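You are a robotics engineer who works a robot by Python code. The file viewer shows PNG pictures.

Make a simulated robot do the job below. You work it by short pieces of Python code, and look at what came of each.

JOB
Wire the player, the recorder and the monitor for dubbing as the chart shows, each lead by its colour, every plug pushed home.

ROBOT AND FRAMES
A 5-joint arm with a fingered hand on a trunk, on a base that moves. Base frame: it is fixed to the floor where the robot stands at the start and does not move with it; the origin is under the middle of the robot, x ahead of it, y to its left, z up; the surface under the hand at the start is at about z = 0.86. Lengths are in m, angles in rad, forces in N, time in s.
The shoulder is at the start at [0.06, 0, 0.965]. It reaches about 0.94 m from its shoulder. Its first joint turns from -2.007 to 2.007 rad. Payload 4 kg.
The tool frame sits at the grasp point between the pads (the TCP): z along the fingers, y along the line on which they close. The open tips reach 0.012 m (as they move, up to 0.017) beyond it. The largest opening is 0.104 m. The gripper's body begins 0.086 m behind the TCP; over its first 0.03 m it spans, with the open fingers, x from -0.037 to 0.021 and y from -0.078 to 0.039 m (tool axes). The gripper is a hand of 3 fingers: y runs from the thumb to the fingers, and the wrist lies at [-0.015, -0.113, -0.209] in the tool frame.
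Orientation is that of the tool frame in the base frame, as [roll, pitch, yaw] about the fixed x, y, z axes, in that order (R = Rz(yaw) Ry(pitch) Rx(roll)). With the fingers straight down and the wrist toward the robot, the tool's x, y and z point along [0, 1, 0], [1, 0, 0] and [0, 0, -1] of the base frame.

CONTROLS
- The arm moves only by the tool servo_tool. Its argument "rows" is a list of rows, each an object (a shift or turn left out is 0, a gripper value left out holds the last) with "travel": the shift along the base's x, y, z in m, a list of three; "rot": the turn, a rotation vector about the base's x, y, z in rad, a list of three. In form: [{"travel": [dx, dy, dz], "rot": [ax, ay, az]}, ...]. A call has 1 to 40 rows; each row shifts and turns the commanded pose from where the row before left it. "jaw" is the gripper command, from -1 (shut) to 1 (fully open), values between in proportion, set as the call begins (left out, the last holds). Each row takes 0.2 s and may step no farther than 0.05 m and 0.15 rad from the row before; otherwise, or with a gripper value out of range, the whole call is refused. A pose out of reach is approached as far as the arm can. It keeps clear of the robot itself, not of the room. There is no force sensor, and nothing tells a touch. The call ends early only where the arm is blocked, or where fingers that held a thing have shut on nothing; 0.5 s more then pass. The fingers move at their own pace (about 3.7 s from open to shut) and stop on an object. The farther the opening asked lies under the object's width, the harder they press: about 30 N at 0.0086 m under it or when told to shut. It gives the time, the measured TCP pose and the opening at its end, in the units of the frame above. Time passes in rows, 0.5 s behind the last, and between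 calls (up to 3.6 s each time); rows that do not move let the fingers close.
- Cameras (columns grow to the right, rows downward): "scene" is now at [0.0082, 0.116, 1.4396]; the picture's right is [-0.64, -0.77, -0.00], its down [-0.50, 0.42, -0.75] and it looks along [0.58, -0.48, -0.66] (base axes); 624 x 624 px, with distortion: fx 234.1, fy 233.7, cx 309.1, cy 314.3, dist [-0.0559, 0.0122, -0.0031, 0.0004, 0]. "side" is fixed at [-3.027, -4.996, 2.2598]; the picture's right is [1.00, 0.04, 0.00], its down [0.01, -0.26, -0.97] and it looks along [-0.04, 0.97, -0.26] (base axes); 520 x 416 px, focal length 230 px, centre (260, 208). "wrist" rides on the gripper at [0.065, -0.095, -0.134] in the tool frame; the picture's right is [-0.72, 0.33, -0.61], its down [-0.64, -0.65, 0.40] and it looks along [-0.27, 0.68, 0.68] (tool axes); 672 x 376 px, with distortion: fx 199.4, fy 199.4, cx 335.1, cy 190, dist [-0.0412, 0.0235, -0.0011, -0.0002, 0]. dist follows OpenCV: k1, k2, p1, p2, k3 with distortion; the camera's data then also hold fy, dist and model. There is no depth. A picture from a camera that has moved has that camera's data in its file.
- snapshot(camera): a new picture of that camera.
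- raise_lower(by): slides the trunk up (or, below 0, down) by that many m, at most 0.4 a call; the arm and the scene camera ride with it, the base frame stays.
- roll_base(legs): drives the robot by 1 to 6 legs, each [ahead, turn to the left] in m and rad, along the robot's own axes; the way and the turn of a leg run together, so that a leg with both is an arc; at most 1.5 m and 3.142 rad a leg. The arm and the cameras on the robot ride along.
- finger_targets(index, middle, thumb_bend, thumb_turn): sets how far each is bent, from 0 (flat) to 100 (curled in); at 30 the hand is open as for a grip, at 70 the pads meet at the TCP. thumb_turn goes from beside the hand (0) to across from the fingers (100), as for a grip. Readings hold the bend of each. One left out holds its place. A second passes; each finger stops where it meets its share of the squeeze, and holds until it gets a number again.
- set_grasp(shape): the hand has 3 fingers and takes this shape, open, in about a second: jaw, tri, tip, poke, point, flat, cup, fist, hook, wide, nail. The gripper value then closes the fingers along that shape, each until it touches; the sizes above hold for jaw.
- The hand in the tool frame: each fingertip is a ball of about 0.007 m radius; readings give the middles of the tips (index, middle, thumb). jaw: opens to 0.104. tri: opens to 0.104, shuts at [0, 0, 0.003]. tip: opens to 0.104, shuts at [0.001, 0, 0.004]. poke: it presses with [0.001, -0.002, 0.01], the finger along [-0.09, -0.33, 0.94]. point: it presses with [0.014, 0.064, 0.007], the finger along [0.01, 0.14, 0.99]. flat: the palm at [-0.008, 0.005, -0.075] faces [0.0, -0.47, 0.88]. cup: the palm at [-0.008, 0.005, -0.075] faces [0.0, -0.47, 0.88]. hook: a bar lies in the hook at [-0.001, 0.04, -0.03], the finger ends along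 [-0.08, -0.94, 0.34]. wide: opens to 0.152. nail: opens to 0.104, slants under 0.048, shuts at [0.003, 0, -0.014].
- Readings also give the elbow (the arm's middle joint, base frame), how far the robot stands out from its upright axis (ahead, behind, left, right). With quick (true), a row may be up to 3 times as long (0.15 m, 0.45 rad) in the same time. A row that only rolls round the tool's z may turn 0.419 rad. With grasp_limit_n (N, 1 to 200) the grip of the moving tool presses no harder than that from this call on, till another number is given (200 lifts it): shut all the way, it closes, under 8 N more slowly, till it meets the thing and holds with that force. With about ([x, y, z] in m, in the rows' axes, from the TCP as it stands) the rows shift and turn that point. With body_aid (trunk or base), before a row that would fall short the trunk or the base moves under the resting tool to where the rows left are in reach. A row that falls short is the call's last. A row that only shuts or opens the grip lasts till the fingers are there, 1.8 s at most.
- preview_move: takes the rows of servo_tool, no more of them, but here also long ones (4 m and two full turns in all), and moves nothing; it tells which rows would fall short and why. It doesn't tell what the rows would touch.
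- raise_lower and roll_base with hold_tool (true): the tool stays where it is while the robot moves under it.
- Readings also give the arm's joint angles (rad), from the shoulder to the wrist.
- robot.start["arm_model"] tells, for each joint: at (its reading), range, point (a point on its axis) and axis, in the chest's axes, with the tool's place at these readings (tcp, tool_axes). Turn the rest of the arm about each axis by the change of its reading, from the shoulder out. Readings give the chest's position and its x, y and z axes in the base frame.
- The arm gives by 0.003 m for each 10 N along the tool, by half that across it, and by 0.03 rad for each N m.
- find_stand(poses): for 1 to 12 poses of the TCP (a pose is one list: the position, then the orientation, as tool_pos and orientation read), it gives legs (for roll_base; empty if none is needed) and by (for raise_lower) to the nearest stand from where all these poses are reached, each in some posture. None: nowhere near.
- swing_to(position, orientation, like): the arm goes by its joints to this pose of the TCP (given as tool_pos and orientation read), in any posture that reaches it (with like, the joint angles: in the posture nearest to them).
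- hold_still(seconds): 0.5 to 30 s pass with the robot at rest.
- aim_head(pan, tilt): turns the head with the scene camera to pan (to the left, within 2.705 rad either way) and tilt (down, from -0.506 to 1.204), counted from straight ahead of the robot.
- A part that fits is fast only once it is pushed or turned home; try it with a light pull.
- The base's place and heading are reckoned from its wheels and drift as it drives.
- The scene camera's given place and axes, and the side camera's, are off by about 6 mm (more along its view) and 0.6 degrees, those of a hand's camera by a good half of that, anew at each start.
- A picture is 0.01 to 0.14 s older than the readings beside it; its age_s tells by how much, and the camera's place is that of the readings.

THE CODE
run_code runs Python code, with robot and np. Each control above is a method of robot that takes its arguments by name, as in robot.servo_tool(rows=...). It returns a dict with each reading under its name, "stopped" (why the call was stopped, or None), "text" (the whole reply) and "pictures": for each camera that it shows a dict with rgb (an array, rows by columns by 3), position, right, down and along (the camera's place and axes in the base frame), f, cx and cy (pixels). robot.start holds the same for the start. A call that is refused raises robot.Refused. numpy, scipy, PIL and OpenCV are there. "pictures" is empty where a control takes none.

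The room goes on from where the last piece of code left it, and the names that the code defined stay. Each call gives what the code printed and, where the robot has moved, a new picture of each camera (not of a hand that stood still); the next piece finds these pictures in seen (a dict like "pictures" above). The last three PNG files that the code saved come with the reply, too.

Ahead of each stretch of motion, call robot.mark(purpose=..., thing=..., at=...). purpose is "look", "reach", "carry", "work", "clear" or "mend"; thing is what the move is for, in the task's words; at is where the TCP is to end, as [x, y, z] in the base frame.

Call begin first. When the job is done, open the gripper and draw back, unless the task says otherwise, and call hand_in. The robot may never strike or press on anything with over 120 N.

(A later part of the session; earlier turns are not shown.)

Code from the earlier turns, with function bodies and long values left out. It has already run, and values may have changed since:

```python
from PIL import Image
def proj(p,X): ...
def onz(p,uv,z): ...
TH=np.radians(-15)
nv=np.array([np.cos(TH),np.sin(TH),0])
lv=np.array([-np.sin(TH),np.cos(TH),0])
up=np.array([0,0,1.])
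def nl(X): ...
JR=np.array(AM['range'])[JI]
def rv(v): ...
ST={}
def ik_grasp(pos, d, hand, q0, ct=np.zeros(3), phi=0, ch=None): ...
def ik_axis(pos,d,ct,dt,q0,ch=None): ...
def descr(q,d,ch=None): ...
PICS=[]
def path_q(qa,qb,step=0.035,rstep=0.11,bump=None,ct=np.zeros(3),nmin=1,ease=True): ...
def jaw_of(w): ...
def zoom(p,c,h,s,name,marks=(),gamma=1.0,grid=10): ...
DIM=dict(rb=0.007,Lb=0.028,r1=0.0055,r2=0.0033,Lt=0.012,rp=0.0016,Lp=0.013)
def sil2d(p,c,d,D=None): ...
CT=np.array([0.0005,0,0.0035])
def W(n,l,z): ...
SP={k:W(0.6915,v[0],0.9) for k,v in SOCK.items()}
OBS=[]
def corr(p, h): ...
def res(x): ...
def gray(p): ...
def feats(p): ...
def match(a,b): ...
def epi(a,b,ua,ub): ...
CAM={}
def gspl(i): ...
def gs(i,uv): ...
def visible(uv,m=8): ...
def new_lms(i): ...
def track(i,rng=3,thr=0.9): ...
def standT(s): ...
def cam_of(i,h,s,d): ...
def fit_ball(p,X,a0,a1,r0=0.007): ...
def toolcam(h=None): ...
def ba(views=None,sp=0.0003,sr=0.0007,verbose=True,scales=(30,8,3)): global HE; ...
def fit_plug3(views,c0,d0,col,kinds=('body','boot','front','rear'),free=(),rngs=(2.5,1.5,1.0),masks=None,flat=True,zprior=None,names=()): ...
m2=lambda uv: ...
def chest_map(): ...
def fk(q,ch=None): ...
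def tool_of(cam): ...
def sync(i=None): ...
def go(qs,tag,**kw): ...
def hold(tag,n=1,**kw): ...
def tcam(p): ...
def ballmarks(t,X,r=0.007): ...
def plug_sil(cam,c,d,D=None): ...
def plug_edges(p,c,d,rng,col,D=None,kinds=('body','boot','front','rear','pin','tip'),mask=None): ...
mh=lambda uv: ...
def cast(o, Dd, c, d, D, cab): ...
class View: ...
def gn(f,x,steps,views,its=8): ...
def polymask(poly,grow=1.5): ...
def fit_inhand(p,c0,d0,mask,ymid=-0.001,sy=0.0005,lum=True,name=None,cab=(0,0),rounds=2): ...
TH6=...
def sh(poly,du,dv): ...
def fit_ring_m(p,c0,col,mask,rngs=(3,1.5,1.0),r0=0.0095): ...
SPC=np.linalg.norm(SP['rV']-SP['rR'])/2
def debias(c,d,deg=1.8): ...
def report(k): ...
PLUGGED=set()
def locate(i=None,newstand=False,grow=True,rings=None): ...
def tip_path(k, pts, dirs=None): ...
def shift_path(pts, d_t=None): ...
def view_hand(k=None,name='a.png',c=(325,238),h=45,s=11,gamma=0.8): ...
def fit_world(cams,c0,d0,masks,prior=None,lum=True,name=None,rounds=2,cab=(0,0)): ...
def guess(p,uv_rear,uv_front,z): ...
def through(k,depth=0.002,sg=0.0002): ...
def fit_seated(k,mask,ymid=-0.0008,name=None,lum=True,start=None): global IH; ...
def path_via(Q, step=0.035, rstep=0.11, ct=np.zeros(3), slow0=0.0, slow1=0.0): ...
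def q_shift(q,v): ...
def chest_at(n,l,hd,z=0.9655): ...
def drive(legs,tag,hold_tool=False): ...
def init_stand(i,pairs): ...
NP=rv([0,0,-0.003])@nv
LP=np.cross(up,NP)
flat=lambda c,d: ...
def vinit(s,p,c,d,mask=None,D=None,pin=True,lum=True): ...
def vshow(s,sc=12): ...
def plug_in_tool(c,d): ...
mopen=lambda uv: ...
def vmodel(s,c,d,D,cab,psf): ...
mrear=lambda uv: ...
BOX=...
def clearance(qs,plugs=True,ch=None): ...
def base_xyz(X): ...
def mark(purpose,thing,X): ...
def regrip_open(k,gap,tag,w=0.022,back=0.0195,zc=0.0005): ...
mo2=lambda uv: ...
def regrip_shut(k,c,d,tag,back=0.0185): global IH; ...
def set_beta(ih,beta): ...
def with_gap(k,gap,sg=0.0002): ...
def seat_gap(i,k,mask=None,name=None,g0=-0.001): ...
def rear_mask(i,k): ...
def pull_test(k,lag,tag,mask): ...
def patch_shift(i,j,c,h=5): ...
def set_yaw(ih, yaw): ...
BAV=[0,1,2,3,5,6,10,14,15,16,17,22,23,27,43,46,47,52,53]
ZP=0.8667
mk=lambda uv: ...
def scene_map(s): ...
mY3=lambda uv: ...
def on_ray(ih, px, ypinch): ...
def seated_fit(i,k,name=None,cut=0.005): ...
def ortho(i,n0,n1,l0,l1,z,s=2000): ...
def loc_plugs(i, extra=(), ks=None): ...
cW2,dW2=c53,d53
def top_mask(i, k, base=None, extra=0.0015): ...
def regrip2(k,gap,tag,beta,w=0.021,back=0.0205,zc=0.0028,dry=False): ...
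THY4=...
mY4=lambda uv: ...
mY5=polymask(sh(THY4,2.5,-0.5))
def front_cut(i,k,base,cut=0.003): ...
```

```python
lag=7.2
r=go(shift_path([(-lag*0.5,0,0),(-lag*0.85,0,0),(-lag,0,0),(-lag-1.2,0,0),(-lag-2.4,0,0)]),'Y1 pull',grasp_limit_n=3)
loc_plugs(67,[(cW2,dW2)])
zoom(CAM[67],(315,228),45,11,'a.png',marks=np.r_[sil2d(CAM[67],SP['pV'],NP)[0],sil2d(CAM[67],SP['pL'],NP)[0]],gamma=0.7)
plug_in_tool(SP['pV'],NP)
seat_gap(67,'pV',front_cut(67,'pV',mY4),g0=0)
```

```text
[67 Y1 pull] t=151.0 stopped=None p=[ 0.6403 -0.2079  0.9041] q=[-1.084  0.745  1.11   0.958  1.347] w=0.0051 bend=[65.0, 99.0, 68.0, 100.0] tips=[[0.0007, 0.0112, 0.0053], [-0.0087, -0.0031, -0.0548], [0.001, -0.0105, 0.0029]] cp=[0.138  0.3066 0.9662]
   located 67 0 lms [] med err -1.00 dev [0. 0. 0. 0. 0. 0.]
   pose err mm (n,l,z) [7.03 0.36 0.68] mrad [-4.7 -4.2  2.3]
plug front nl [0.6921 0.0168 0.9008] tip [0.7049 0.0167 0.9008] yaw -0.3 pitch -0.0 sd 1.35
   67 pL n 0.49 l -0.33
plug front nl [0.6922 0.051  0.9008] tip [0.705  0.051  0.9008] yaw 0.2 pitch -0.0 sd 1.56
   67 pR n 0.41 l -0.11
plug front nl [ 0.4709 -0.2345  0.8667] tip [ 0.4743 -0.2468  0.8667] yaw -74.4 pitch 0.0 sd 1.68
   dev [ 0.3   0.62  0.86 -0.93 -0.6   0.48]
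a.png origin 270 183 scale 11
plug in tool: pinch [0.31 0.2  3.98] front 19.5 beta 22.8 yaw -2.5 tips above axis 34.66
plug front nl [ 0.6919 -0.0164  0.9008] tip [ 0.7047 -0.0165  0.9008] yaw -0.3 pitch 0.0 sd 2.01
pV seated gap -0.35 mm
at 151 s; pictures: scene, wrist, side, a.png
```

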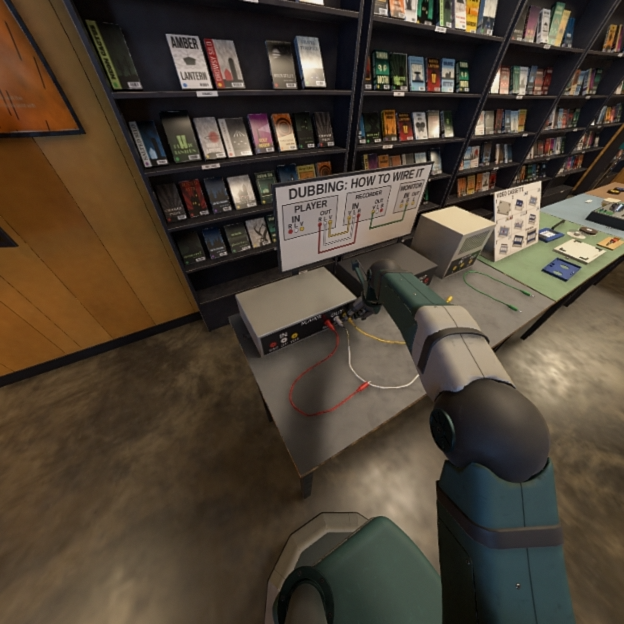

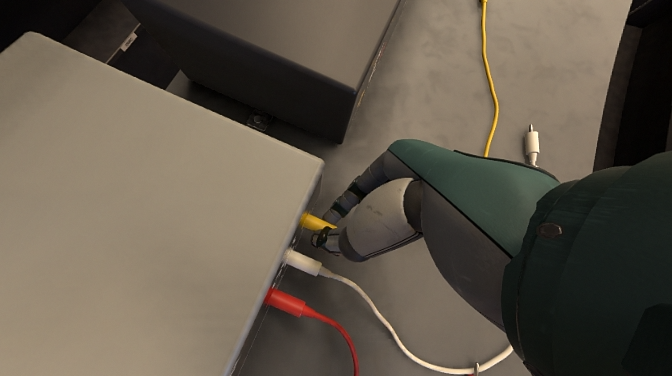

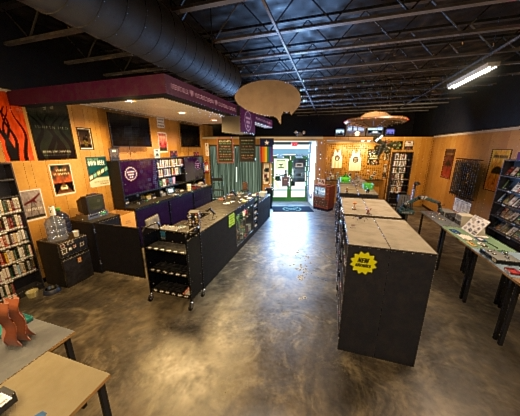

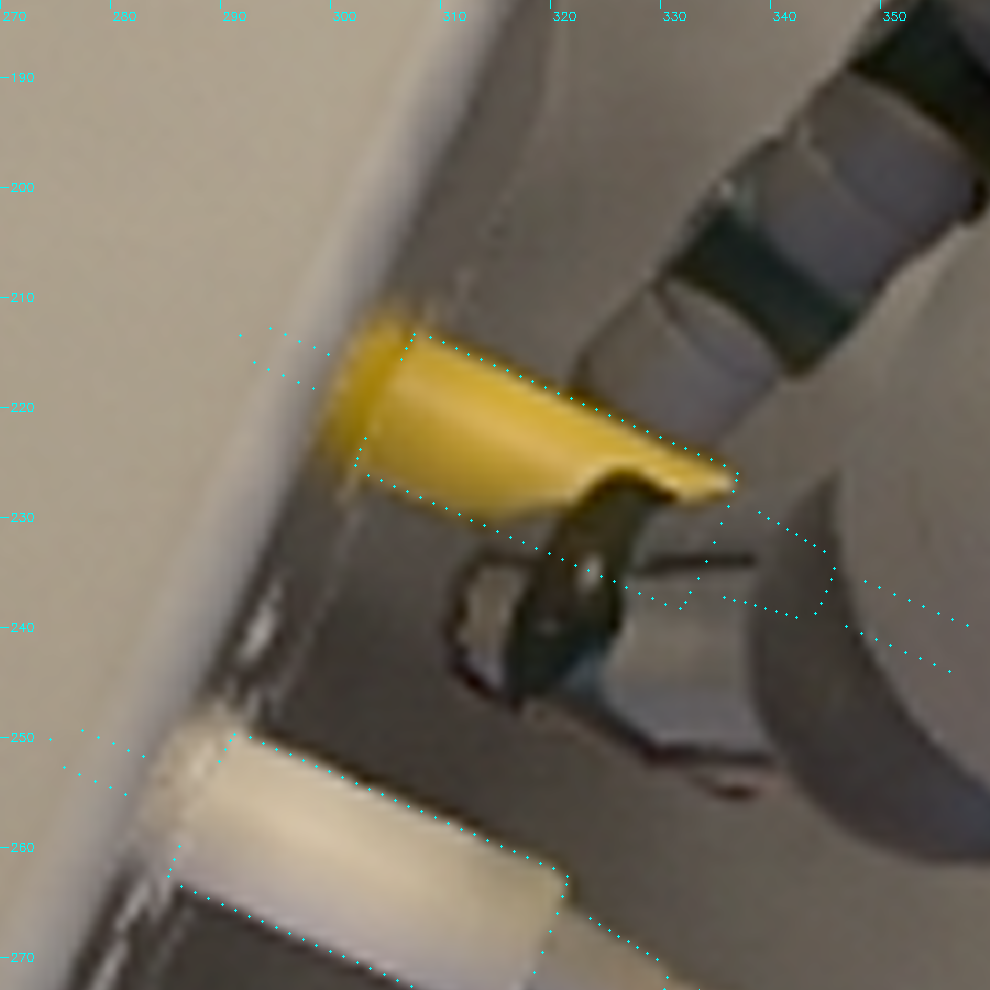

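```python
PLUGGED.add('pV'); print(JR)
cR2,dR2=guess(CAM[59],(424,375),(429.5,348),ZP); cR2=onz(CAM[59],[(429.5,348)],ZP)[0]
cR2,dR2=fit_world([CAM[59],CAM[60]],cR2,dR2,[lambda uv:(uv[:,1]>346)&(uv[:,1]<373)]*2,prior=flat,rounds=3,name='b.png')
im=ortho(59,0.40,0.60,-0.03,0.17,ZP,4000); Image.fromarray(im).save('a.png')
for mis in (0,2,4):
    dg=rv([0,0,np.radians(mis)])@dR2; pos=cR2-dR2*0.018; pos[2]=ZP+0.003
    qg,e=ik_grasp(pos,dg,-1,np.array([-1.25,0.46,1.74,0.2,-0.6]),ct=CT); print('mis',mis,e,descr(qg,dR2))
    p,R=fk(qg); ih=((cR2-p)@R,dR2@R); tt=ih[0]+ih[1]*DIM['Lp']
    for ls in (-0.02,-0.06,-0.1,-0.14):
        ch=chest_at(0.043,ls+0.06,-90,0.9645)
        q,e=ik_axis(SP['rR']+NP*0.005,NP,tt,ih[1],np.array([-1.27,0.74,1.1,1.0,-2.08]),ch); print('  ls',ls,'%.1e'%e,descr(q,NP,ch)); clearance([q],ch=ch)
for ls in (-0.02,-0.06,-0.1,-0.14):
    ch=chest_at(0.043,ls+0.06,-90,0.9645); pos=cW2-dW2*0.018; pos[2]=ZP+0.003
    q,e=ik_grasp(pos,dW2,-1,np.array([-1.25,0.46,1.74,0.2,-0.6]),ct=CT,ch=ch); print('W2 ls',ls,'%.1e'%e,descr(q,dW2,ch))
```

```text
[[-1.9548  1.9548]
 [-0.3142  2.7053]
 [ 0.0349  2.5656]
 [-2.0071  2.0071]
 [-3.002   3.002 ]]
plug front nl [0.4759 0.0591 0.8667] tip [0.4772 0.0464 0.8667] yaw -84.3 pitch -0.0 sd 1.35
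mis 0 3.6137172211384152e-12 q=[-1.168  0.088  2.292  0.007 -0.64 ] beta=24.1 phi=0.0 cam=[0.3686 0.1825 0.9688]
  ls -0.02 2.0e-12 q=[-1.326  0.604  1.348  0.847 -2.09 ] beta=24.1 phi=44.4 cam=[ 0.5504 -0.2148  1.0401]
clear mm: {'rec': (17, 't0', 0), 'table': (29, 'i1', 0)} rows 0
  ls -0.06 4.6e-11 q=[-1.387  0.58   1.384  0.839 -2.025] beta=24.1 phi=43.2 cam=[ 0.5503 -0.2178  1.0402]
clear mm: {'rec': (17, 't0', 0), 'table': (29, 'i1', 0)} rows 0
  ls -0.1 1.2e-09 q=[-1.449  0.562  1.409  0.835 -1.959] beta=24.1 phi=41.9 cam=[ 0.5503 -0.2209  1.0402]
clear mm: {'rec': (17, 't0', 0), 'table': (30, 'i1', 0)} rows 0
  ls -0.14 1.6e-14 q=[-1.513  0.552  1.423  0.834 -1.892] beta=24.1 phi=40.6 cam=[ 0.5503 -0.224   1.0401]
clear mm: {'rec': (17, 't0', 0), 'table': (31, 'i1', 0)} rows 0
mis 2 1.918302668857987e-11 q=[-1.172  0.084  2.307 -0.02  -0.683] beta=26.1 phi=0.0 cam=[0.3646 0.182  0.9648]
  ls -0.02 5.0e-12 q=[-1.326  0.596  1.365  0.834 -2.142] beta=26.1 phi=45.5 cam=[ 0.5504 -0.2179  1.0401]
clear mm: {'rec': (16, 't0', 0), 'table': (28, 'i1', 0)} rows 0
  ls -0.06 6.4e-11 q=[-1.387  0.572  1.4    0.828 -2.077] beta=26.1 phi=44.2 cam=[ 0.5504 -0.221   1.0401]
clear mm: {'rec': (16, 't0', 0), 'table': (29, 'i1', 0)} rows 0
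  ls -0.1 1.7e-09 q=[-1.449  0.555  1.424  0.824 -2.011] beta=26.1 phi=42.9 cam=[ 0.5504 -0.2241  1.04  ]
clear mm: {'rec': (16, 't0', 0), 'table': (29, 'i1', 0)} rows 0
  ls -0.14 2.3e-14 q=[-1.513  0.544  1.438  0.822 -1.944] beta=26.1 phi=41.6 cam=[ 0.5504 -0.2272  1.0399]
clear mm: {'rec': (16, 't0', 0), 'table': (30, 'i1', 0)} rows 0
mis 4 1.0686040412649691e-10 q=[-1.175  0.08   2.322 -0.051 -0.727] beta=28.1 phi=0.0 cam=[0.3604 0.1815 0.9605]
  ls -0.02 1.8e-11 q=[-1.325  0.588  1.381  0.821 -2.196] beta=28.1 phi=46.6 cam=[ 0.5506 -0.221   1.0402]
clear mm: {'rec': (16, 't0', 0), 'table': (28, 'i1', 0)} rows 0
  ls -0.06 9.5e-11 q=[-1.387  0.564  1.416  0.815 -2.131] beta=28.1 phi=45.3 cam=[ 0.5505 -0.2242  1.0401]
clear mm: {'rec': (16, 't0', 0), 'table': (28, 'i1', 0)} rows 0
  ls -0.1 2.1e-09 q=[-1.449  0.547  1.44   0.811 -2.065] beta=28.1 phi=44.0 cam=[ 0.5505 -0.2273  1.0399]
clear mm: {'rec': (16, 't0', 0), 'table': (29, 'i1', 0)} rows 0
  ls -0.14 2.9e-14 q=[-1.513  0.536  1.454  0.81  -1.997] beta=28.1 phi=42.7 cam=[ 0.5505 -0.2305  1.0397]
clear mm: {'rec': (16, 't0', 0), 'table': (30, 'i1', 0)} rows 0
W2 ls -0.02 1.3e-13 q=[-1.178  0.05   2.394 -0.156 -0.852] beta=34.5 phi=0.0 cam=[ 0.3422 -0.1119  0.9464]
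W2 ls -0.06 7.7e-08 q=[-1.251  0.018  2.396 -0.07  -0.745] beta=29.0 phi=0.0 cam=[ 0.3442 -0.1197  0.9586]
W2 ls -0.1 6.1e-08 q=[-1.328 -0.005  2.396 -0.003 -0.637] beta=24.0 phi=0.0 cam=[ 0.3462 -0.1276  0.9691]
W2 ls -0.14 2.5e-08 q=[-1.408 -0.02   2.393  0.05  -0.529] beta=19.3 phi=0.0 cam=[ 0.3483 -0.1358  0.978 ]
at 151 s; pictures: b.png, a.png
```

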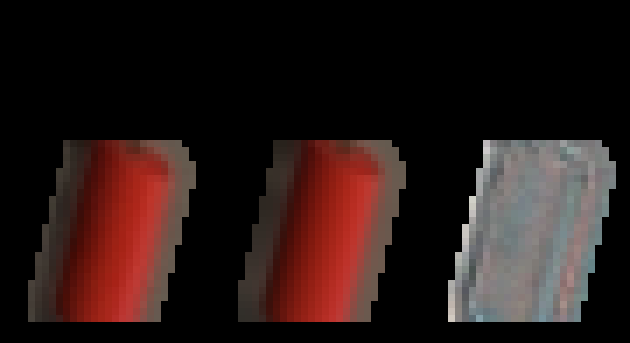

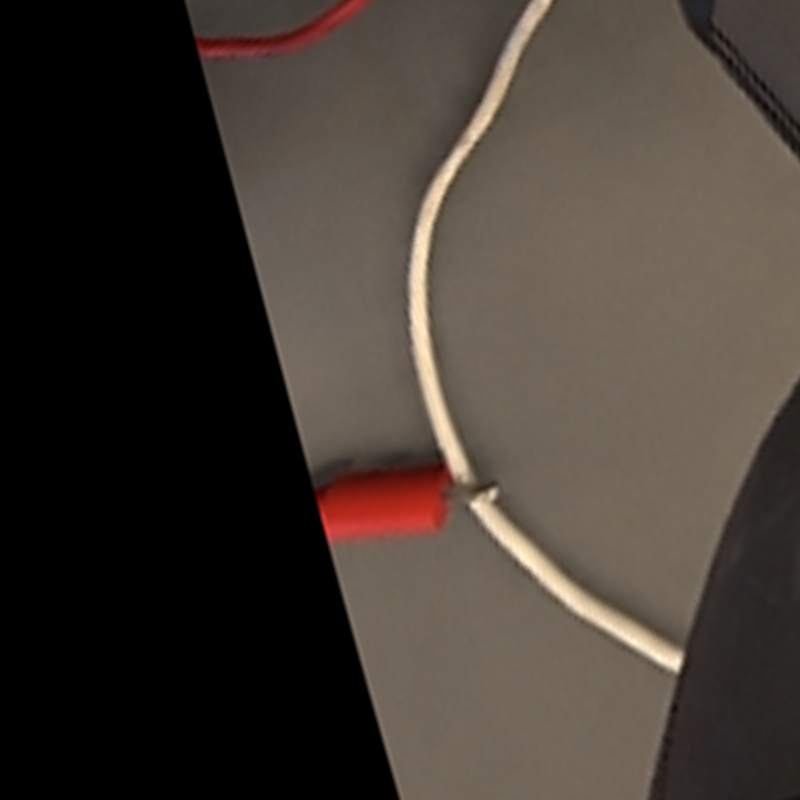

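```python
q0=ST['qc']; z_=ST['RR'][:,2]
q1=q_shift(q0,-z_*0.012); q2=q_shift(q0,-z_*0.03-NP*0.008)
qs=path_via([q0,q1,q2],step=0.012,slow0=0.3); clearance(qs)
mark('clear','yellow lead',fk(q2)[0])
r=go([q0]*2+qs,'Y1 clear',jaw=jaw_of(0.023),grasp_limit_n=8)
i=len(PICS)-1
loc_plugs(i,[(cW2,dW2)],ks=['pL','pR']); seat_gap(i,'pV',rear_mask(i,'pV'),g0=0)
zoom(CAM[i],(300,220),50,10,'b.png',gamma=0.7)
pos=cR2-dR2*0.018; pos[2]=ZP+0.003
qg,e=ik_grasp(pos,dR2,-1,np.array([-1.17,0.09,2.29,0.0,-0.64]),ct=CT)
qh,e=ik_grasp(pos+up*0.024,dR2,-1,qg,ct=CT)
qs=path_q(ST['qc'],qh,step=0.035,rstep=0.14,bump=up*0.025,ct=CT); clearance(qs)
mark('reach','red lead',fk(qg)[0])
r=go(qs,'R2 hover')
i=len(PICS)-1
zoom(CAM[i],(322,222),50,10,'a.png',marks=sil2d(CAM[i],cR2,dR2)[0],gamma=0.7);
```

```text
clear mm: {'player': (12, 't0', 0), 'rec': (46, 'i3', 1), 'table': (34, 'i1', 0), 'pL': (11, 't0', 0), 'pR': (44, 't0', 0), 'pV': (-3, 't0', 0)} rows 4
[68 Y1 clear] t=153.5 stopped=None p=[ 0.6157 -0.2128  0.9269] q=[-1.052  0.684  1.15   0.979  1.346] w=0.0235 bend=[60.0, 93.0, 60.0, 100.0] tips=[[-0.0002, 0.0186, 0.0041], [-0.008, -0.0042, -0.0469], [-0.0002, -0.0199, 0.0027]] cp=[0.1381 0.3067 0.9661]
   located 68 0 lms ['rL'] med err 0.01 dev [ 0.26 -0.11 -0.06  0.29  0.55  0.27]
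   pose err mm (n,l,z) [-0.38  0.95 -0.85] mrad [-1.1 -0.5  0.2]
plug front nl [0.6919 0.0168 0.9008] tip [0.7047 0.0167 0.9008] yaw -0.4 pitch -0.0 sd 1.58
   68 pL n 0.24 l -0.36
plug front nl [0.6924 0.051  0.9008] tip [0.7052 0.051  0.9008] yaw 0.0 pitch -0.0 sd 1.53
   68 pR n 0.64 l -0.06
plug front nl [ 0.4714 -0.2327  0.8667] tip [ 0.4747 -0.245   0.8667] yaw -74.8 pitch 0.0 sd 1.94
   dev [ 0.41  0.22  0.12  0.14  0.55 -0.98]
plug front nl [ 0.6914 -0.0165  0.9008] tip [ 0.7042 -0.0166  0.9008] yaw -0.1 pitch -0.0 sd 1.85
pV seated gap 0.12 mm
b.png origin 250 170 scale 10
clear mm: {'player': (32, 't0', 0), 'rec': (60, 'i3', 0), 'table': (39, 'i1', 20), 'pL': (33, 't0', 1), 'pR': (60, 't0', 3), 'pV': (16, 'i0', 0)} rows 20
[69 R2 hover] t=157.9 stopped=None p=[ 0.4804 -0.0608  0.8974] q=[-1.168  0.038  2.26   0.089 -0.646] w=0.0234 bend=[60.0, 93.0, 60.0, 100.0] tips=[[-0.0002, 0.0186, 0.0041], [-0.008, -0.0042, -0.0469], [-0.0002, -0.0199, 0.0027]] cp=[0.1381 0.3066 0.9662]
   located 69 119 lms ['pIR', 'pIL', 'pIV', 'oV', 'oL', 'mA', 'mB', 'mO'] med err 0.18 dev [ 0.59 -0.61 -0.5   0.85  2.19 -0.28]
   pose err mm (n,l,z) [ 0.97 -1.35  1.01] mrad [-2.8  2.7  1.6]
a.png origin 272 172 scale 10
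at 158 s; pictures: scene, wrist, side, b.png, a.png
```

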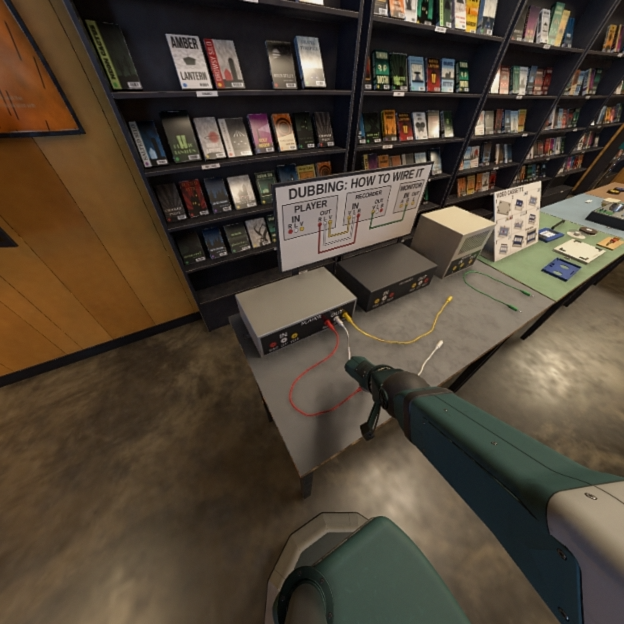

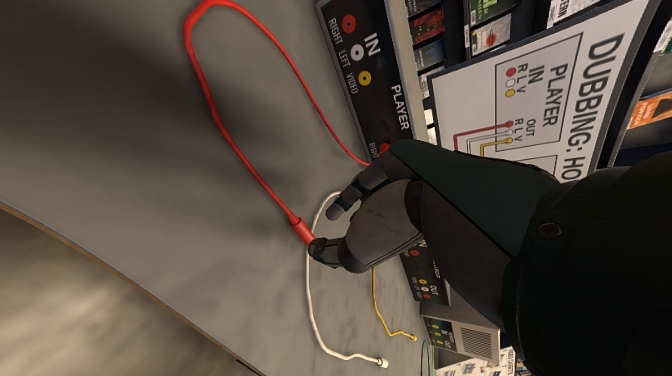

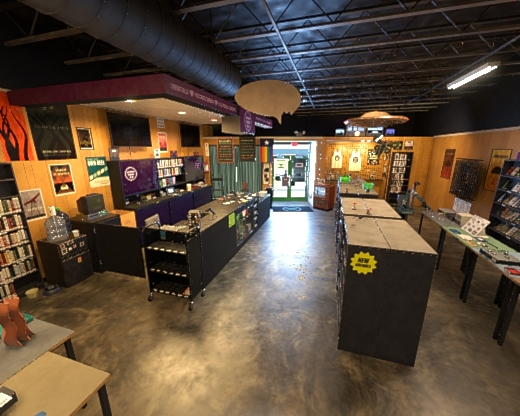

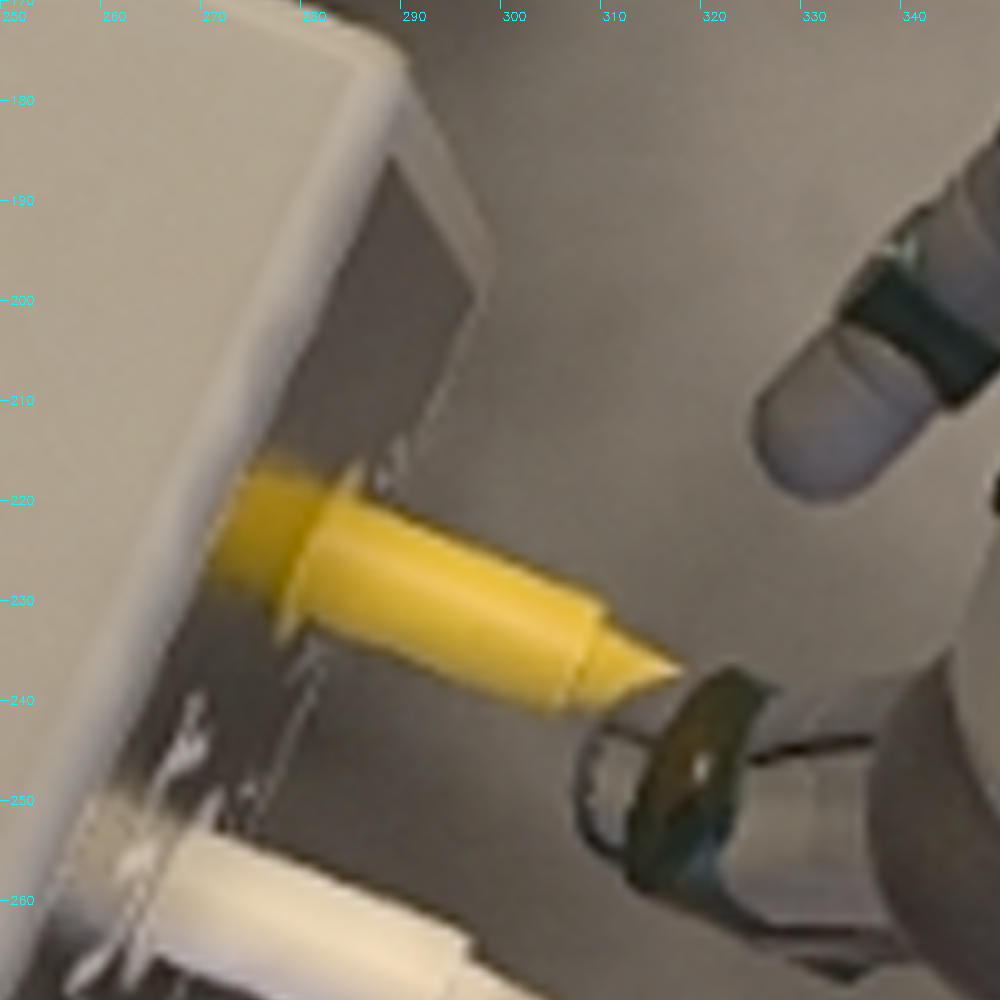

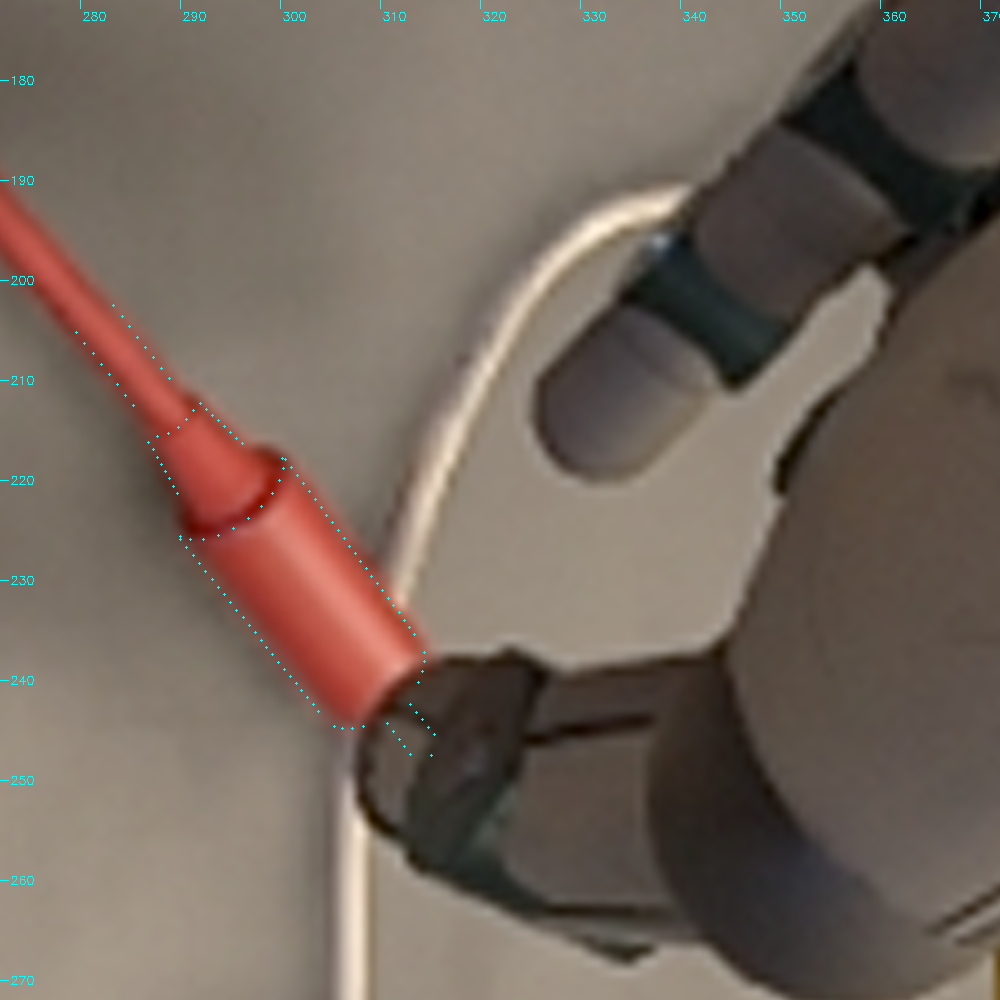

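```python
mop=polymask([(307,256),(307.5,246),(311,240.5),(316,237.5),(323,236.5),(328,238.5),(344,236.5),(350,220),(420,185),(420,280),(307,280)])
cR2,dR2=fit_world([CAM[69]],cR2,dR2,[mop],prior=flat,rounds=3)
def descend(c,d,hand,tag,front=0.018,h=0.0034,mis=0):
    pos=c-d*front; pos[2]=ZP+h; dg=rv([0,0,np.radians(mis)])@d; ct=CT+[0,-0.0005,0]
    qg,e=ik_grasp(pos,dg,hand,ST['qc'],ct=ct); assert e<1e-4; print(descr(qg,d))
    qm,e=ik_grasp(pos+up*0.006,dg,hand,qg,ct=ct)
    qs=path_via([ST['qc'],qm,qg],step=0.008,ct=ct,slow1=1.0); clearance(qs)
    r=go(qs,tag); plug_in_tool(c,d); return r
r=descend(cR2,dR2,-1,'R2 down')
i=len(PICS)-1
zoom(CAM[i],(322,222),50,10,'a.png',marks=sil2d(CAM[i],cR2,dR2)[0],gamma=0.7);
```

```text
plug front nl [0.4764 0.0585 0.8667] tip [0.4776 0.0458 0.8667] yaw -84.2 pitch 0.0 sd 1.74
q=[-1.168  0.089  2.29   0.006 -0.644] beta=24.4 phi=0.0 cam=[0.3692 0.1821 0.9687]
clear mm: {'table': (15, 'i1', 5)} rows 5
[70 R2 down] t=159.2 stopped=None p=[ 0.4804 -0.0588  0.8729] q=[-1.169  0.089  2.286  0.014 -0.642] w=0.0234 bend=[60.0, 93.0, 60.0, 100.0] tips=[[-0.0002, 0.0186, 0.0041], [-0.008, -0.0042, -0.0469], [-0.0002, -0.0199, 0.0027]] cp=[0.1379 0.3068 0.9662]
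   located 70 185 lms ['pIR', 'pIL', 'pIV', 'oV', 'oL', 'oR', 'mA', 'mB', 'mO'] med err 0.16 dev [ 0.66  0.62  1.15  1.46  0.45 -0.68]
   pose err mm (n,l,z) [ 0.66  0.37 -0.24] mrad [ 4.   1.6 -2.2]
plug in tool: pinch [ 1.79 -1.18  6.39] front 18.3 beta 24.2 yaw 0.1 tips above axis 3.16
a.png origin 272 172 scale 10
at 159 s; pictures: scene, wrist, side, a.png
```

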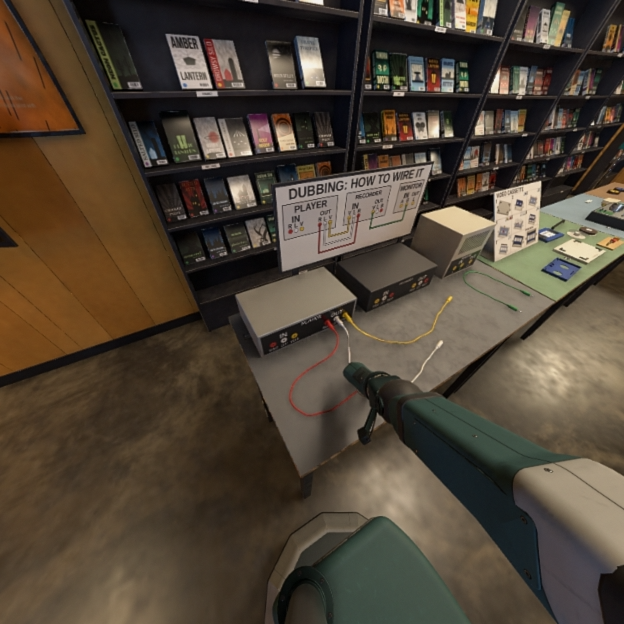

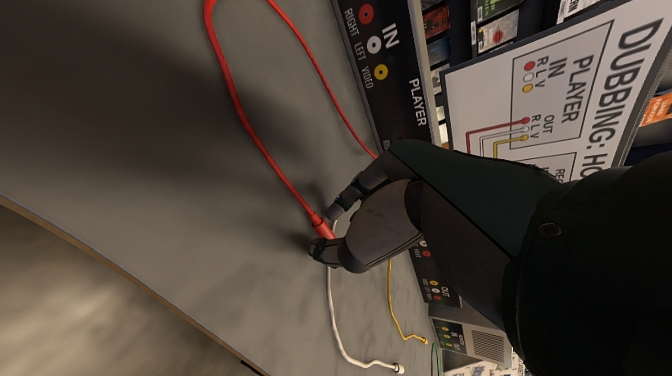

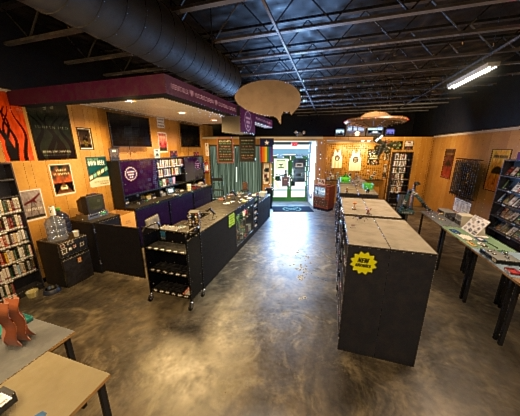

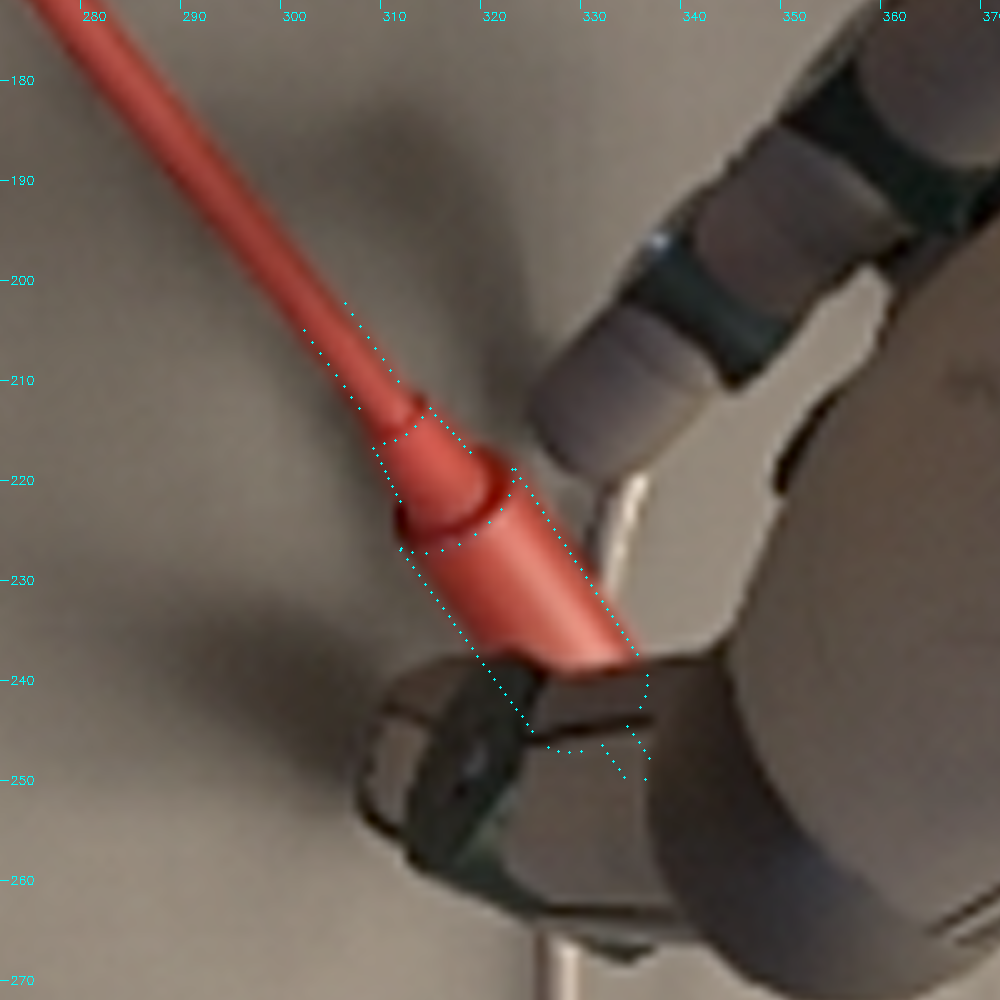

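```python
r=hold('R2 shut',1,jaw=-1,grasp_limit_n=8)
i=len(PICS)-1; IH=plug_in_tool(cR2,dR2); print(TH6)
zoom(CAM[i],(322,228),40,12,'a.png',marks=np.r_[sil2d(CAM[i],cR2,dR2)[0],np.array(TH6)],gamma=0.7);
```

```text
[71 R2 shut] t=160.7 stopped=None p=[ 0.4805 -0.0587  0.8729] q=[-1.169  0.089  2.286  0.014 -0.641] w=0.0092 bend=[68.0, 96.0, 65.0, 100.0] tips=[[0.0014, 0.0089, 0.0044], [-0.0078, -0.004, -0.0525], [-0.0002, -0.0127, 0.0016]] cp=[0.138  0.3068 0.9662]
   located 71 202 lms ['pIR', 'pIL', 'pIV', 'oV', 'oL', 'oR', 'mA', 'mB', 'mO'] med err 0.14 dev [ 0.6   0.62  1.16  1.58  0.74 -0.61]
plug in tool: pinch [ 1.78 -1.29  6.36] front 18.4 beta 24.2 yaw 0.1 tips above axis 3.13
[(311, 238), (312.5, 232.5), (316, 229.3), (319.5, 227.7), (322.5, 227.5), (325.5, 225), (330, 224), (360, 224), (360, 270), (311, 270)]
a.png origin 282 188 scale 12
at 161 s; pictures: scene, wrist, side, a.png
```

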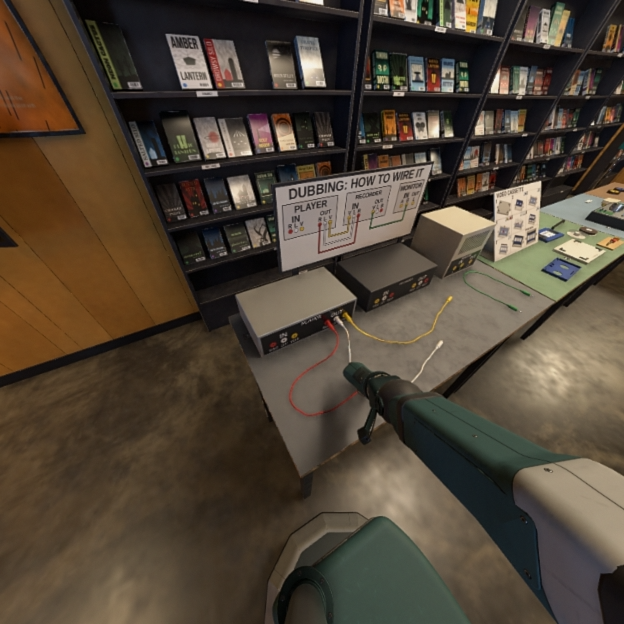

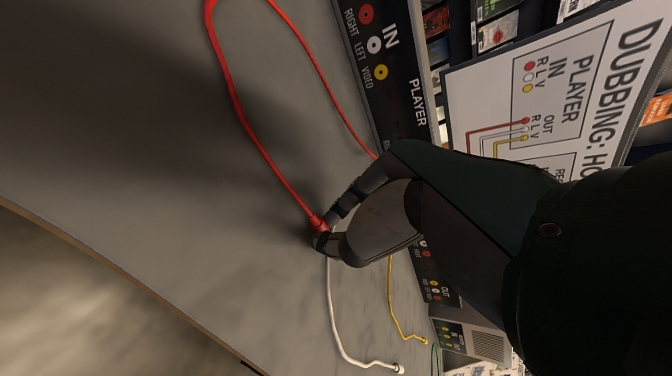

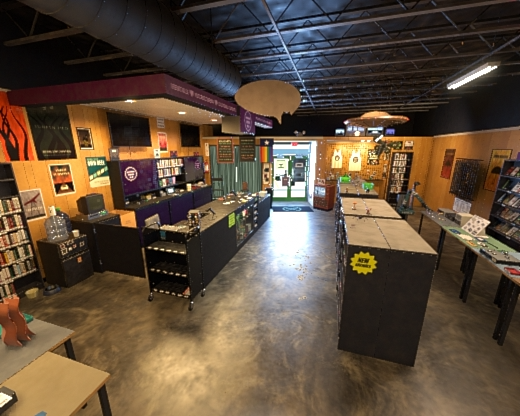

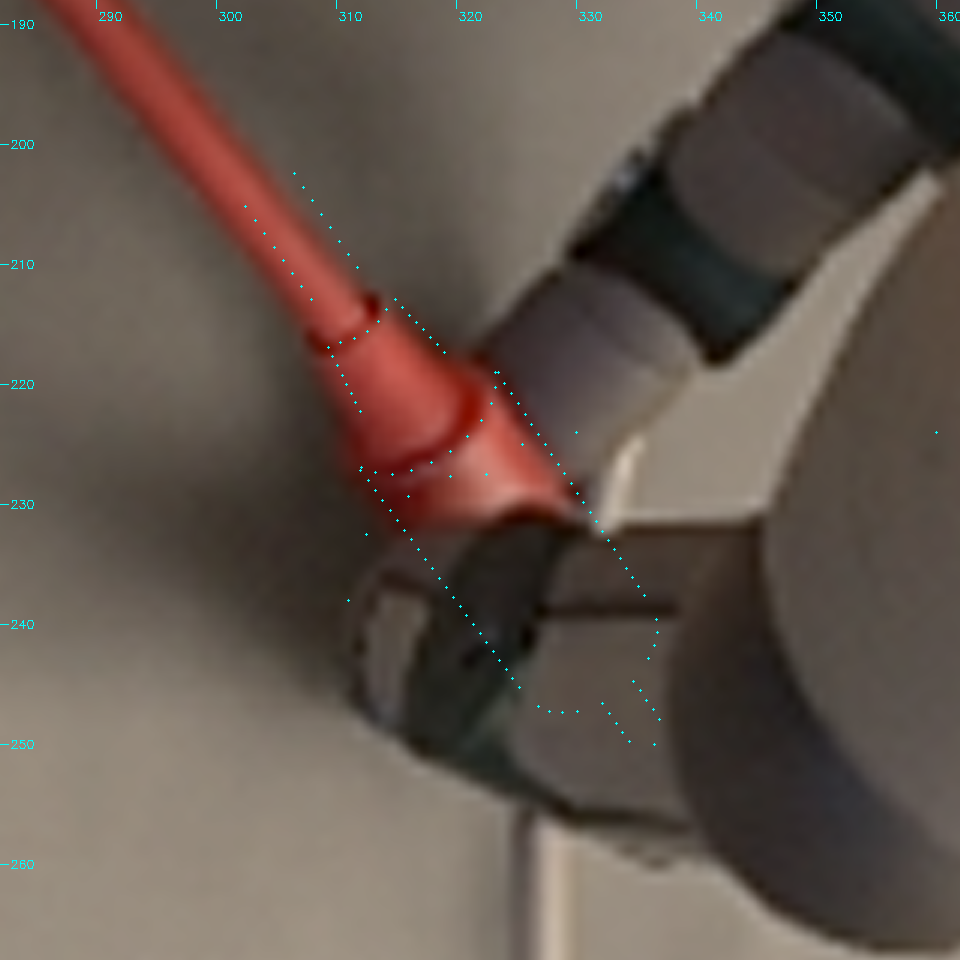

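```python
TH7=[(310.5,245),(311,237),(314,232.5),(319,232),(323,230.5),(326,229.5),(330,230.5),(332,231.5),(360,230),(360,270),(311,270)]
m7=polymask(TH7)
c,d=fit_world([CAM[71]],cR2,dR2,[m7],prior=flat,rounds=3); IH0=plug_in_tool(c,d); IH=IH0
print('tip',(IH[0]+IH[1]*DIM['Lp'])*1e3)
ihs=fit_inhand(PICS[71]['w'],IH[0],IH[1],m7,ymid=-0.002,sy=0.00005)
q0=ST['qc']; q1=q_shift(q0,up*0.008); q2=q_shift(q0,up*0.036+nv*0.045+lv*0.008)
qs=path_via([q0,q1,q2],step=0.018,slow0=0.7); clearance(qs)
mark('carry','red lead',SP['rR']-NP*0.038)
r=go(qs,'R2 lift')
ihs=fit_inhand(PICS[72]['w'],IH[0],IH[1],m7,ymid=-0.002,sy=0.00005)
c_,R_=chest_map(); print('chest',nl(c_)[0],np.degrees(np.arctan2(R_[1,0],R_[0,0])-TH))
if ST['w']>0.005:
    r=drive([(0.35,0)],'drive2')
view_hand(c=(322,228),h=40,s=12)
```

```text
plug front nl [0.4751 0.0588 0.8667] tip [0.4764 0.0461 0.8667] yaw -84.0 pitch -0.0 sd 1.58
plug in tool: pinch [ 1.77 -2.56  6.36] front 17.9 beta 24.2 yaw 0.3 tips above axis 3.13
tip [-26.2593  -2.3941  18.9437]
in hand: pinch pt mm [ 1.96 -2.    6.86] front 18.7 d [-0.9176 -0.0037  0.3975] beta 23.4 yaw -0.2 tip mm [-26.91  -2.12  19.37] tip px [336.2301 251.0016] sd 1.60 sig [0.08 0.02 0.04 0.31 0.12]
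clear mm: {'table': (15, 'i1', 0)} rows 5
[72 R2 lift] t=162.1 stopped=None p=[ 0.5253 -0.0652  0.908 ] q=[-1.216  0.12   2.128  0.138 -0.642] w=0.0092 bend=[68.0, 98.0, 65.0, 100.0] tips=[[0.0012, 0.0089, 0.0042], [-0.0083, -0.004, -0.055], [0.0, -0.0136, 0.0019]] cp=[0.1381 0.3066 0.9661]
   located 72 165 lms ['pIR', 'pIL', 'pIV', 'rL', 'rR', 'oV', 'oL', 'oR', 'mA', 'mB'] med err 0.12 dev [ 1.43  0.51  0.93 -2.61 -1.65 -0.15]
   pose err mm (n,l,z) [-0.6  -1.34 -1.39] mrad [-2.9 -1.4 -0.5]
in hand: pinch pt mm [ 1.93 -2.    7.34] front 19.2 d [-0.9377 -0.0029  0.3475] beta 20.3 yaw -0.2 tip mm [-28.05  -2.1   18.45] tip px [337.6763 251.4426] sd 1.82 sig [0.05 0.01 0.02 0.19 0.08]
chest [0.0423 0.3309 0.9661] -89.93352474093558
[73 drive2] t=164.4 stopped=None p=[ 0.4274 -0.3998  0.908 ] q=[-1.218  0.12   2.129  0.134 -0.642] w=0.0094 bend=[68.0, 98.0, 65.0, 100.0] tips=[[0.0012, 0.0089, 0.0042], [-0.0083, -0.004, -0.055], [0.0011, -0.0132, 0.0018]] cp=[ 0.0413 -0.0286  0.9659]
[0.0418, -0.0256, -1.857] None
   located 73 106 lms ['rV', 'rL', 'rR', 'mA', 'mB', 'mO'] med err 0.08 dev [ 0.79 -0.1  -0.48  0.05  2.12 -0.52 -1.8   0.85  5.05]
chest nl [ 0.0438 -0.0174  0.9659] heading rel -89.62
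a.png origin 282 188 scale 12
at 164 s; pictures: scene, wrist, side, a.png
```

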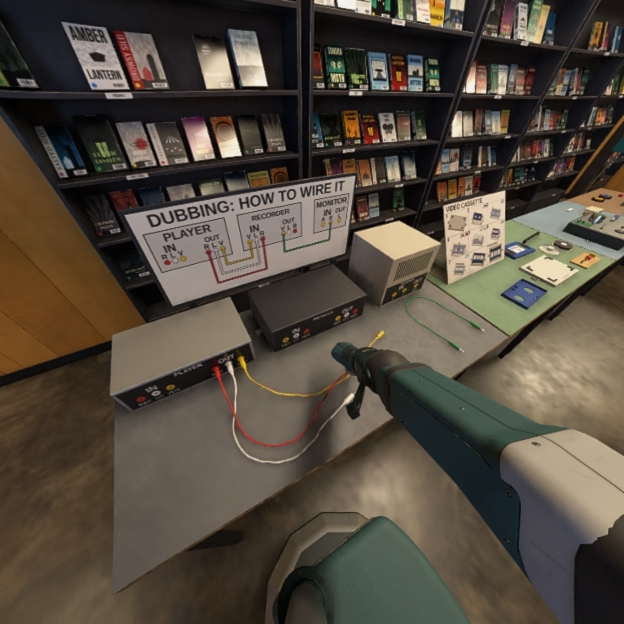

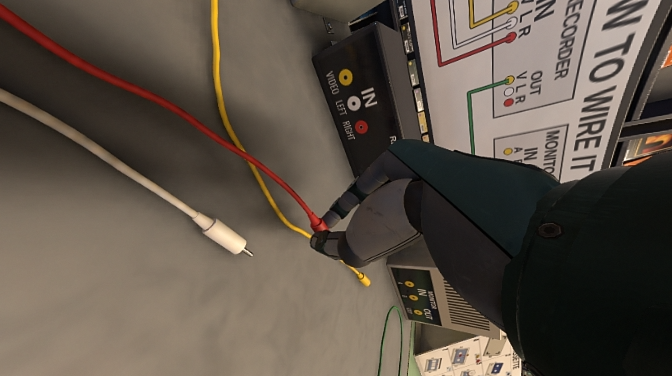

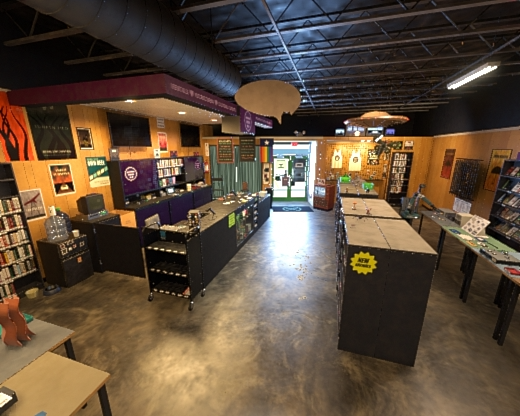

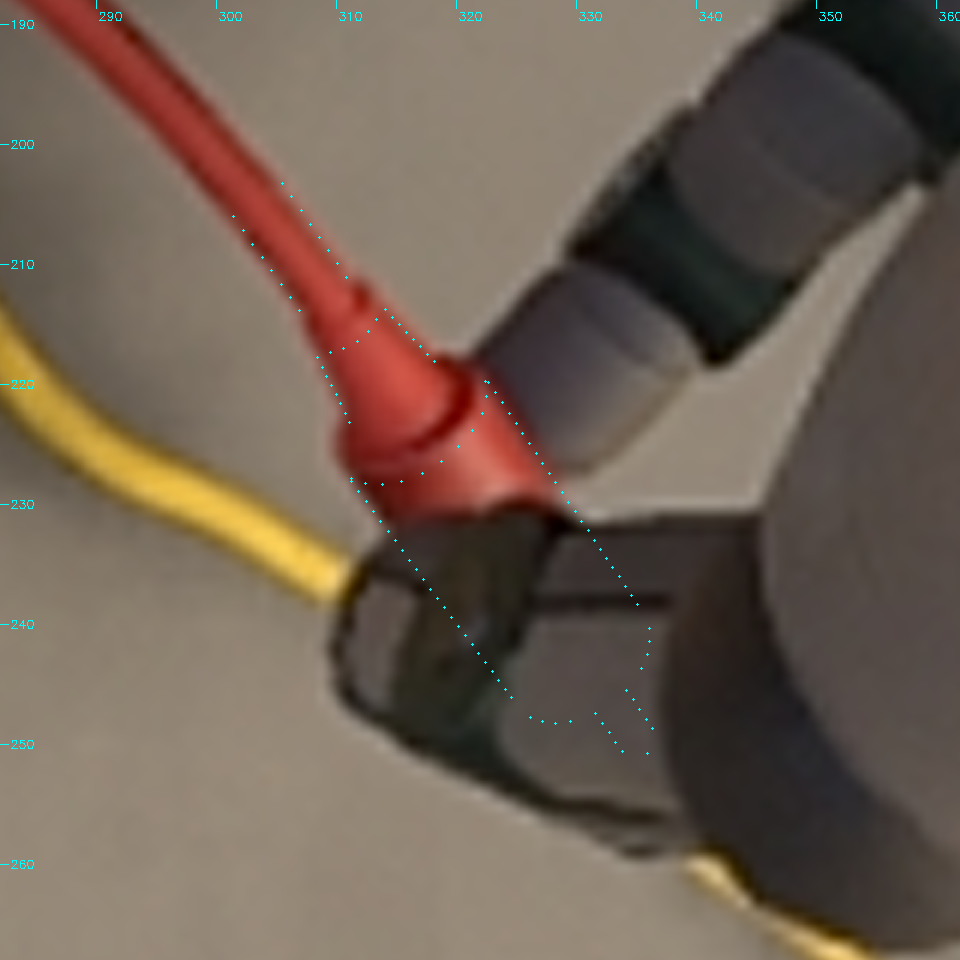

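```python
print(BAV)
print({k:np.round(nl(v)[0]*1e3,1) for k,v in SP.items()}); print(NP,LP,SPC, BOX)
from collections import Counter
print(Counter(o[1] for o in OBS))
```

```text
[0, 1, 2, 3, 5, 6, 10, 14, 15, 16, 17, 22, 23, 27, 43, 46, 47, 52, 53]
{'pIR': array([692.2, 232.6, 900.8]), 'pIL': array([692.1, 198.8, 900.7]), 'pIV': array([692. , 164.9, 900.8]), 'pR': array([691.8,  51.1, 900.8]), 'pL': array([691.7,  17.2, 900.8]), 'pV': array([691.6, -16.6, 900.8]), 'rV': array([ 691.4, -151.1,  900.7]), 'rL': array([ 691.3, -185. ,  900.7]), 'rR': array([ 691.2, -218.8,  900.7]), 'oV': array([ 690.9, -332.4,  900.7]), 'oL': array([ 690.9, -366.2,  900.7]), 'oR': array([ 690.8, -400. ,  900.8]), 'mA': array([ 690.3, -573.8,  900.7]), 'mB': array([ 690.3, -623.5,  900.7]), 'mO': array([ 690.2, -683.2,  900.7])}
[ 0.9651 -0.2617  0.    ] [ 0.2617  0.9651 -0.    ] 0.03384275336539007 {'player': ((0.692, -0.056, 0.86), (0.89, 0.275, 0.947)), 'rec': ((0.691, -0.44, 0.86), (0.89, -0.112, 0.947)), 'mon': ((0.69, -0.735, 0.86), (0.92, -0.51, 1.05)), 'chart': ((0.885, -0.56, 0.9), (0.92, 0.15, 1.3))}
Counter({'pV': 35, 'oV': 23, 'oL': 22, 'rV': 19, 'rL': 19, 'pIR': 19, 'rR': 18, 'pIV': 17, 'oR': 16, 'mA': 16, 'mB': 16, 'pIL': 16, 'mO': 15})
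at 164 s; pictures: none, as the robot has not moved
```

```python
ims=[zoom(tcam(PICS[j]['w']),(318,225),20,14,None,gamma=0.7,marks=sil2d(toolcam(),*IH0)[0]) for j in (71,72,73)]
Image.fromarray(np.hstack(ims)).save('a.png')
m7b=polymask(sh(TH7,-1,-1))
for j in (71,72,73):
    for lum in (True,False):
        ihs=fit_inhand(PICS[j]['w'],IH[0],IH[1],m7b,ymid=-0.0024,sy=0.00005,lum=lum,rounds=3,name='b.png')
```

```text
in hand: pinch pt mm [ 1.81 -2.41  6.44] front 17.9 d [-0.9098  0.0105  0.415 ] beta 24.5 yaw 0.6 tip mm [-26.15  -2.09  19.2 ] tip px [335.777  250.5028] sd 1.56 sig [0.1  0.02 0.04 0.32 0.13]
in hand: pinch pt mm [ 1.81 -2.41  6.44] front 17.9 d [-0.9098  0.0105  0.415 ] beta 24.5 yaw 0.6 tip mm [-26.15  -2.09  19.2 ] tip px [335.777  250.5028] sd 1.56 sig [0.1  0.02 0.04 0.32 0.13]
in hand: pinch pt mm [ 1.77 -2.4   6.92] front 18.8 d [-0.9398 -0.0094  0.3416] beta 20.0 yaw -0.5 tip mm [-27.97  -2.7   17.73] tip px [337.8829 251.7866] sd 1.76 sig [0.05 0.01 0.02 0.2  0.08]
in hand: pinch pt mm [ 1.77 -2.4   6.92] front 18.8 d [-0.9398 -0.0094  0.3416] beta 20.0 yaw -0.5 tip mm [-27.97  -2.7   17.73] tip px [337.8829 251.7866] sd 1.76 sig [0.05 0.01 0.02 0.2  0.08]
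in hand: pinch pt mm [ 1.96 -2.39  6.85] front 18.1 d [-0.931  -0.0642  0.3593] beta 21.1 yaw -3.7 tip mm [-26.82  -4.38  17.96] tip px [336.3026 252.6898] sd 1.67 sig [0.05 0.01 0.02 0.19 0.07]
in hand: pinch pt mm [ 1.96 -2.39  6.85] front 18.1 d [-0.931  -0.0642  0.3593] beta 21.1 yaw -3.7 tip mm [-26.82  -4.38  17.96] tip px [336.3026 252.6898] sd 1.67 sig [0.05 0.01 0.02 0.19 0.07]
at 164 s; pictures: a.png, b.png
```

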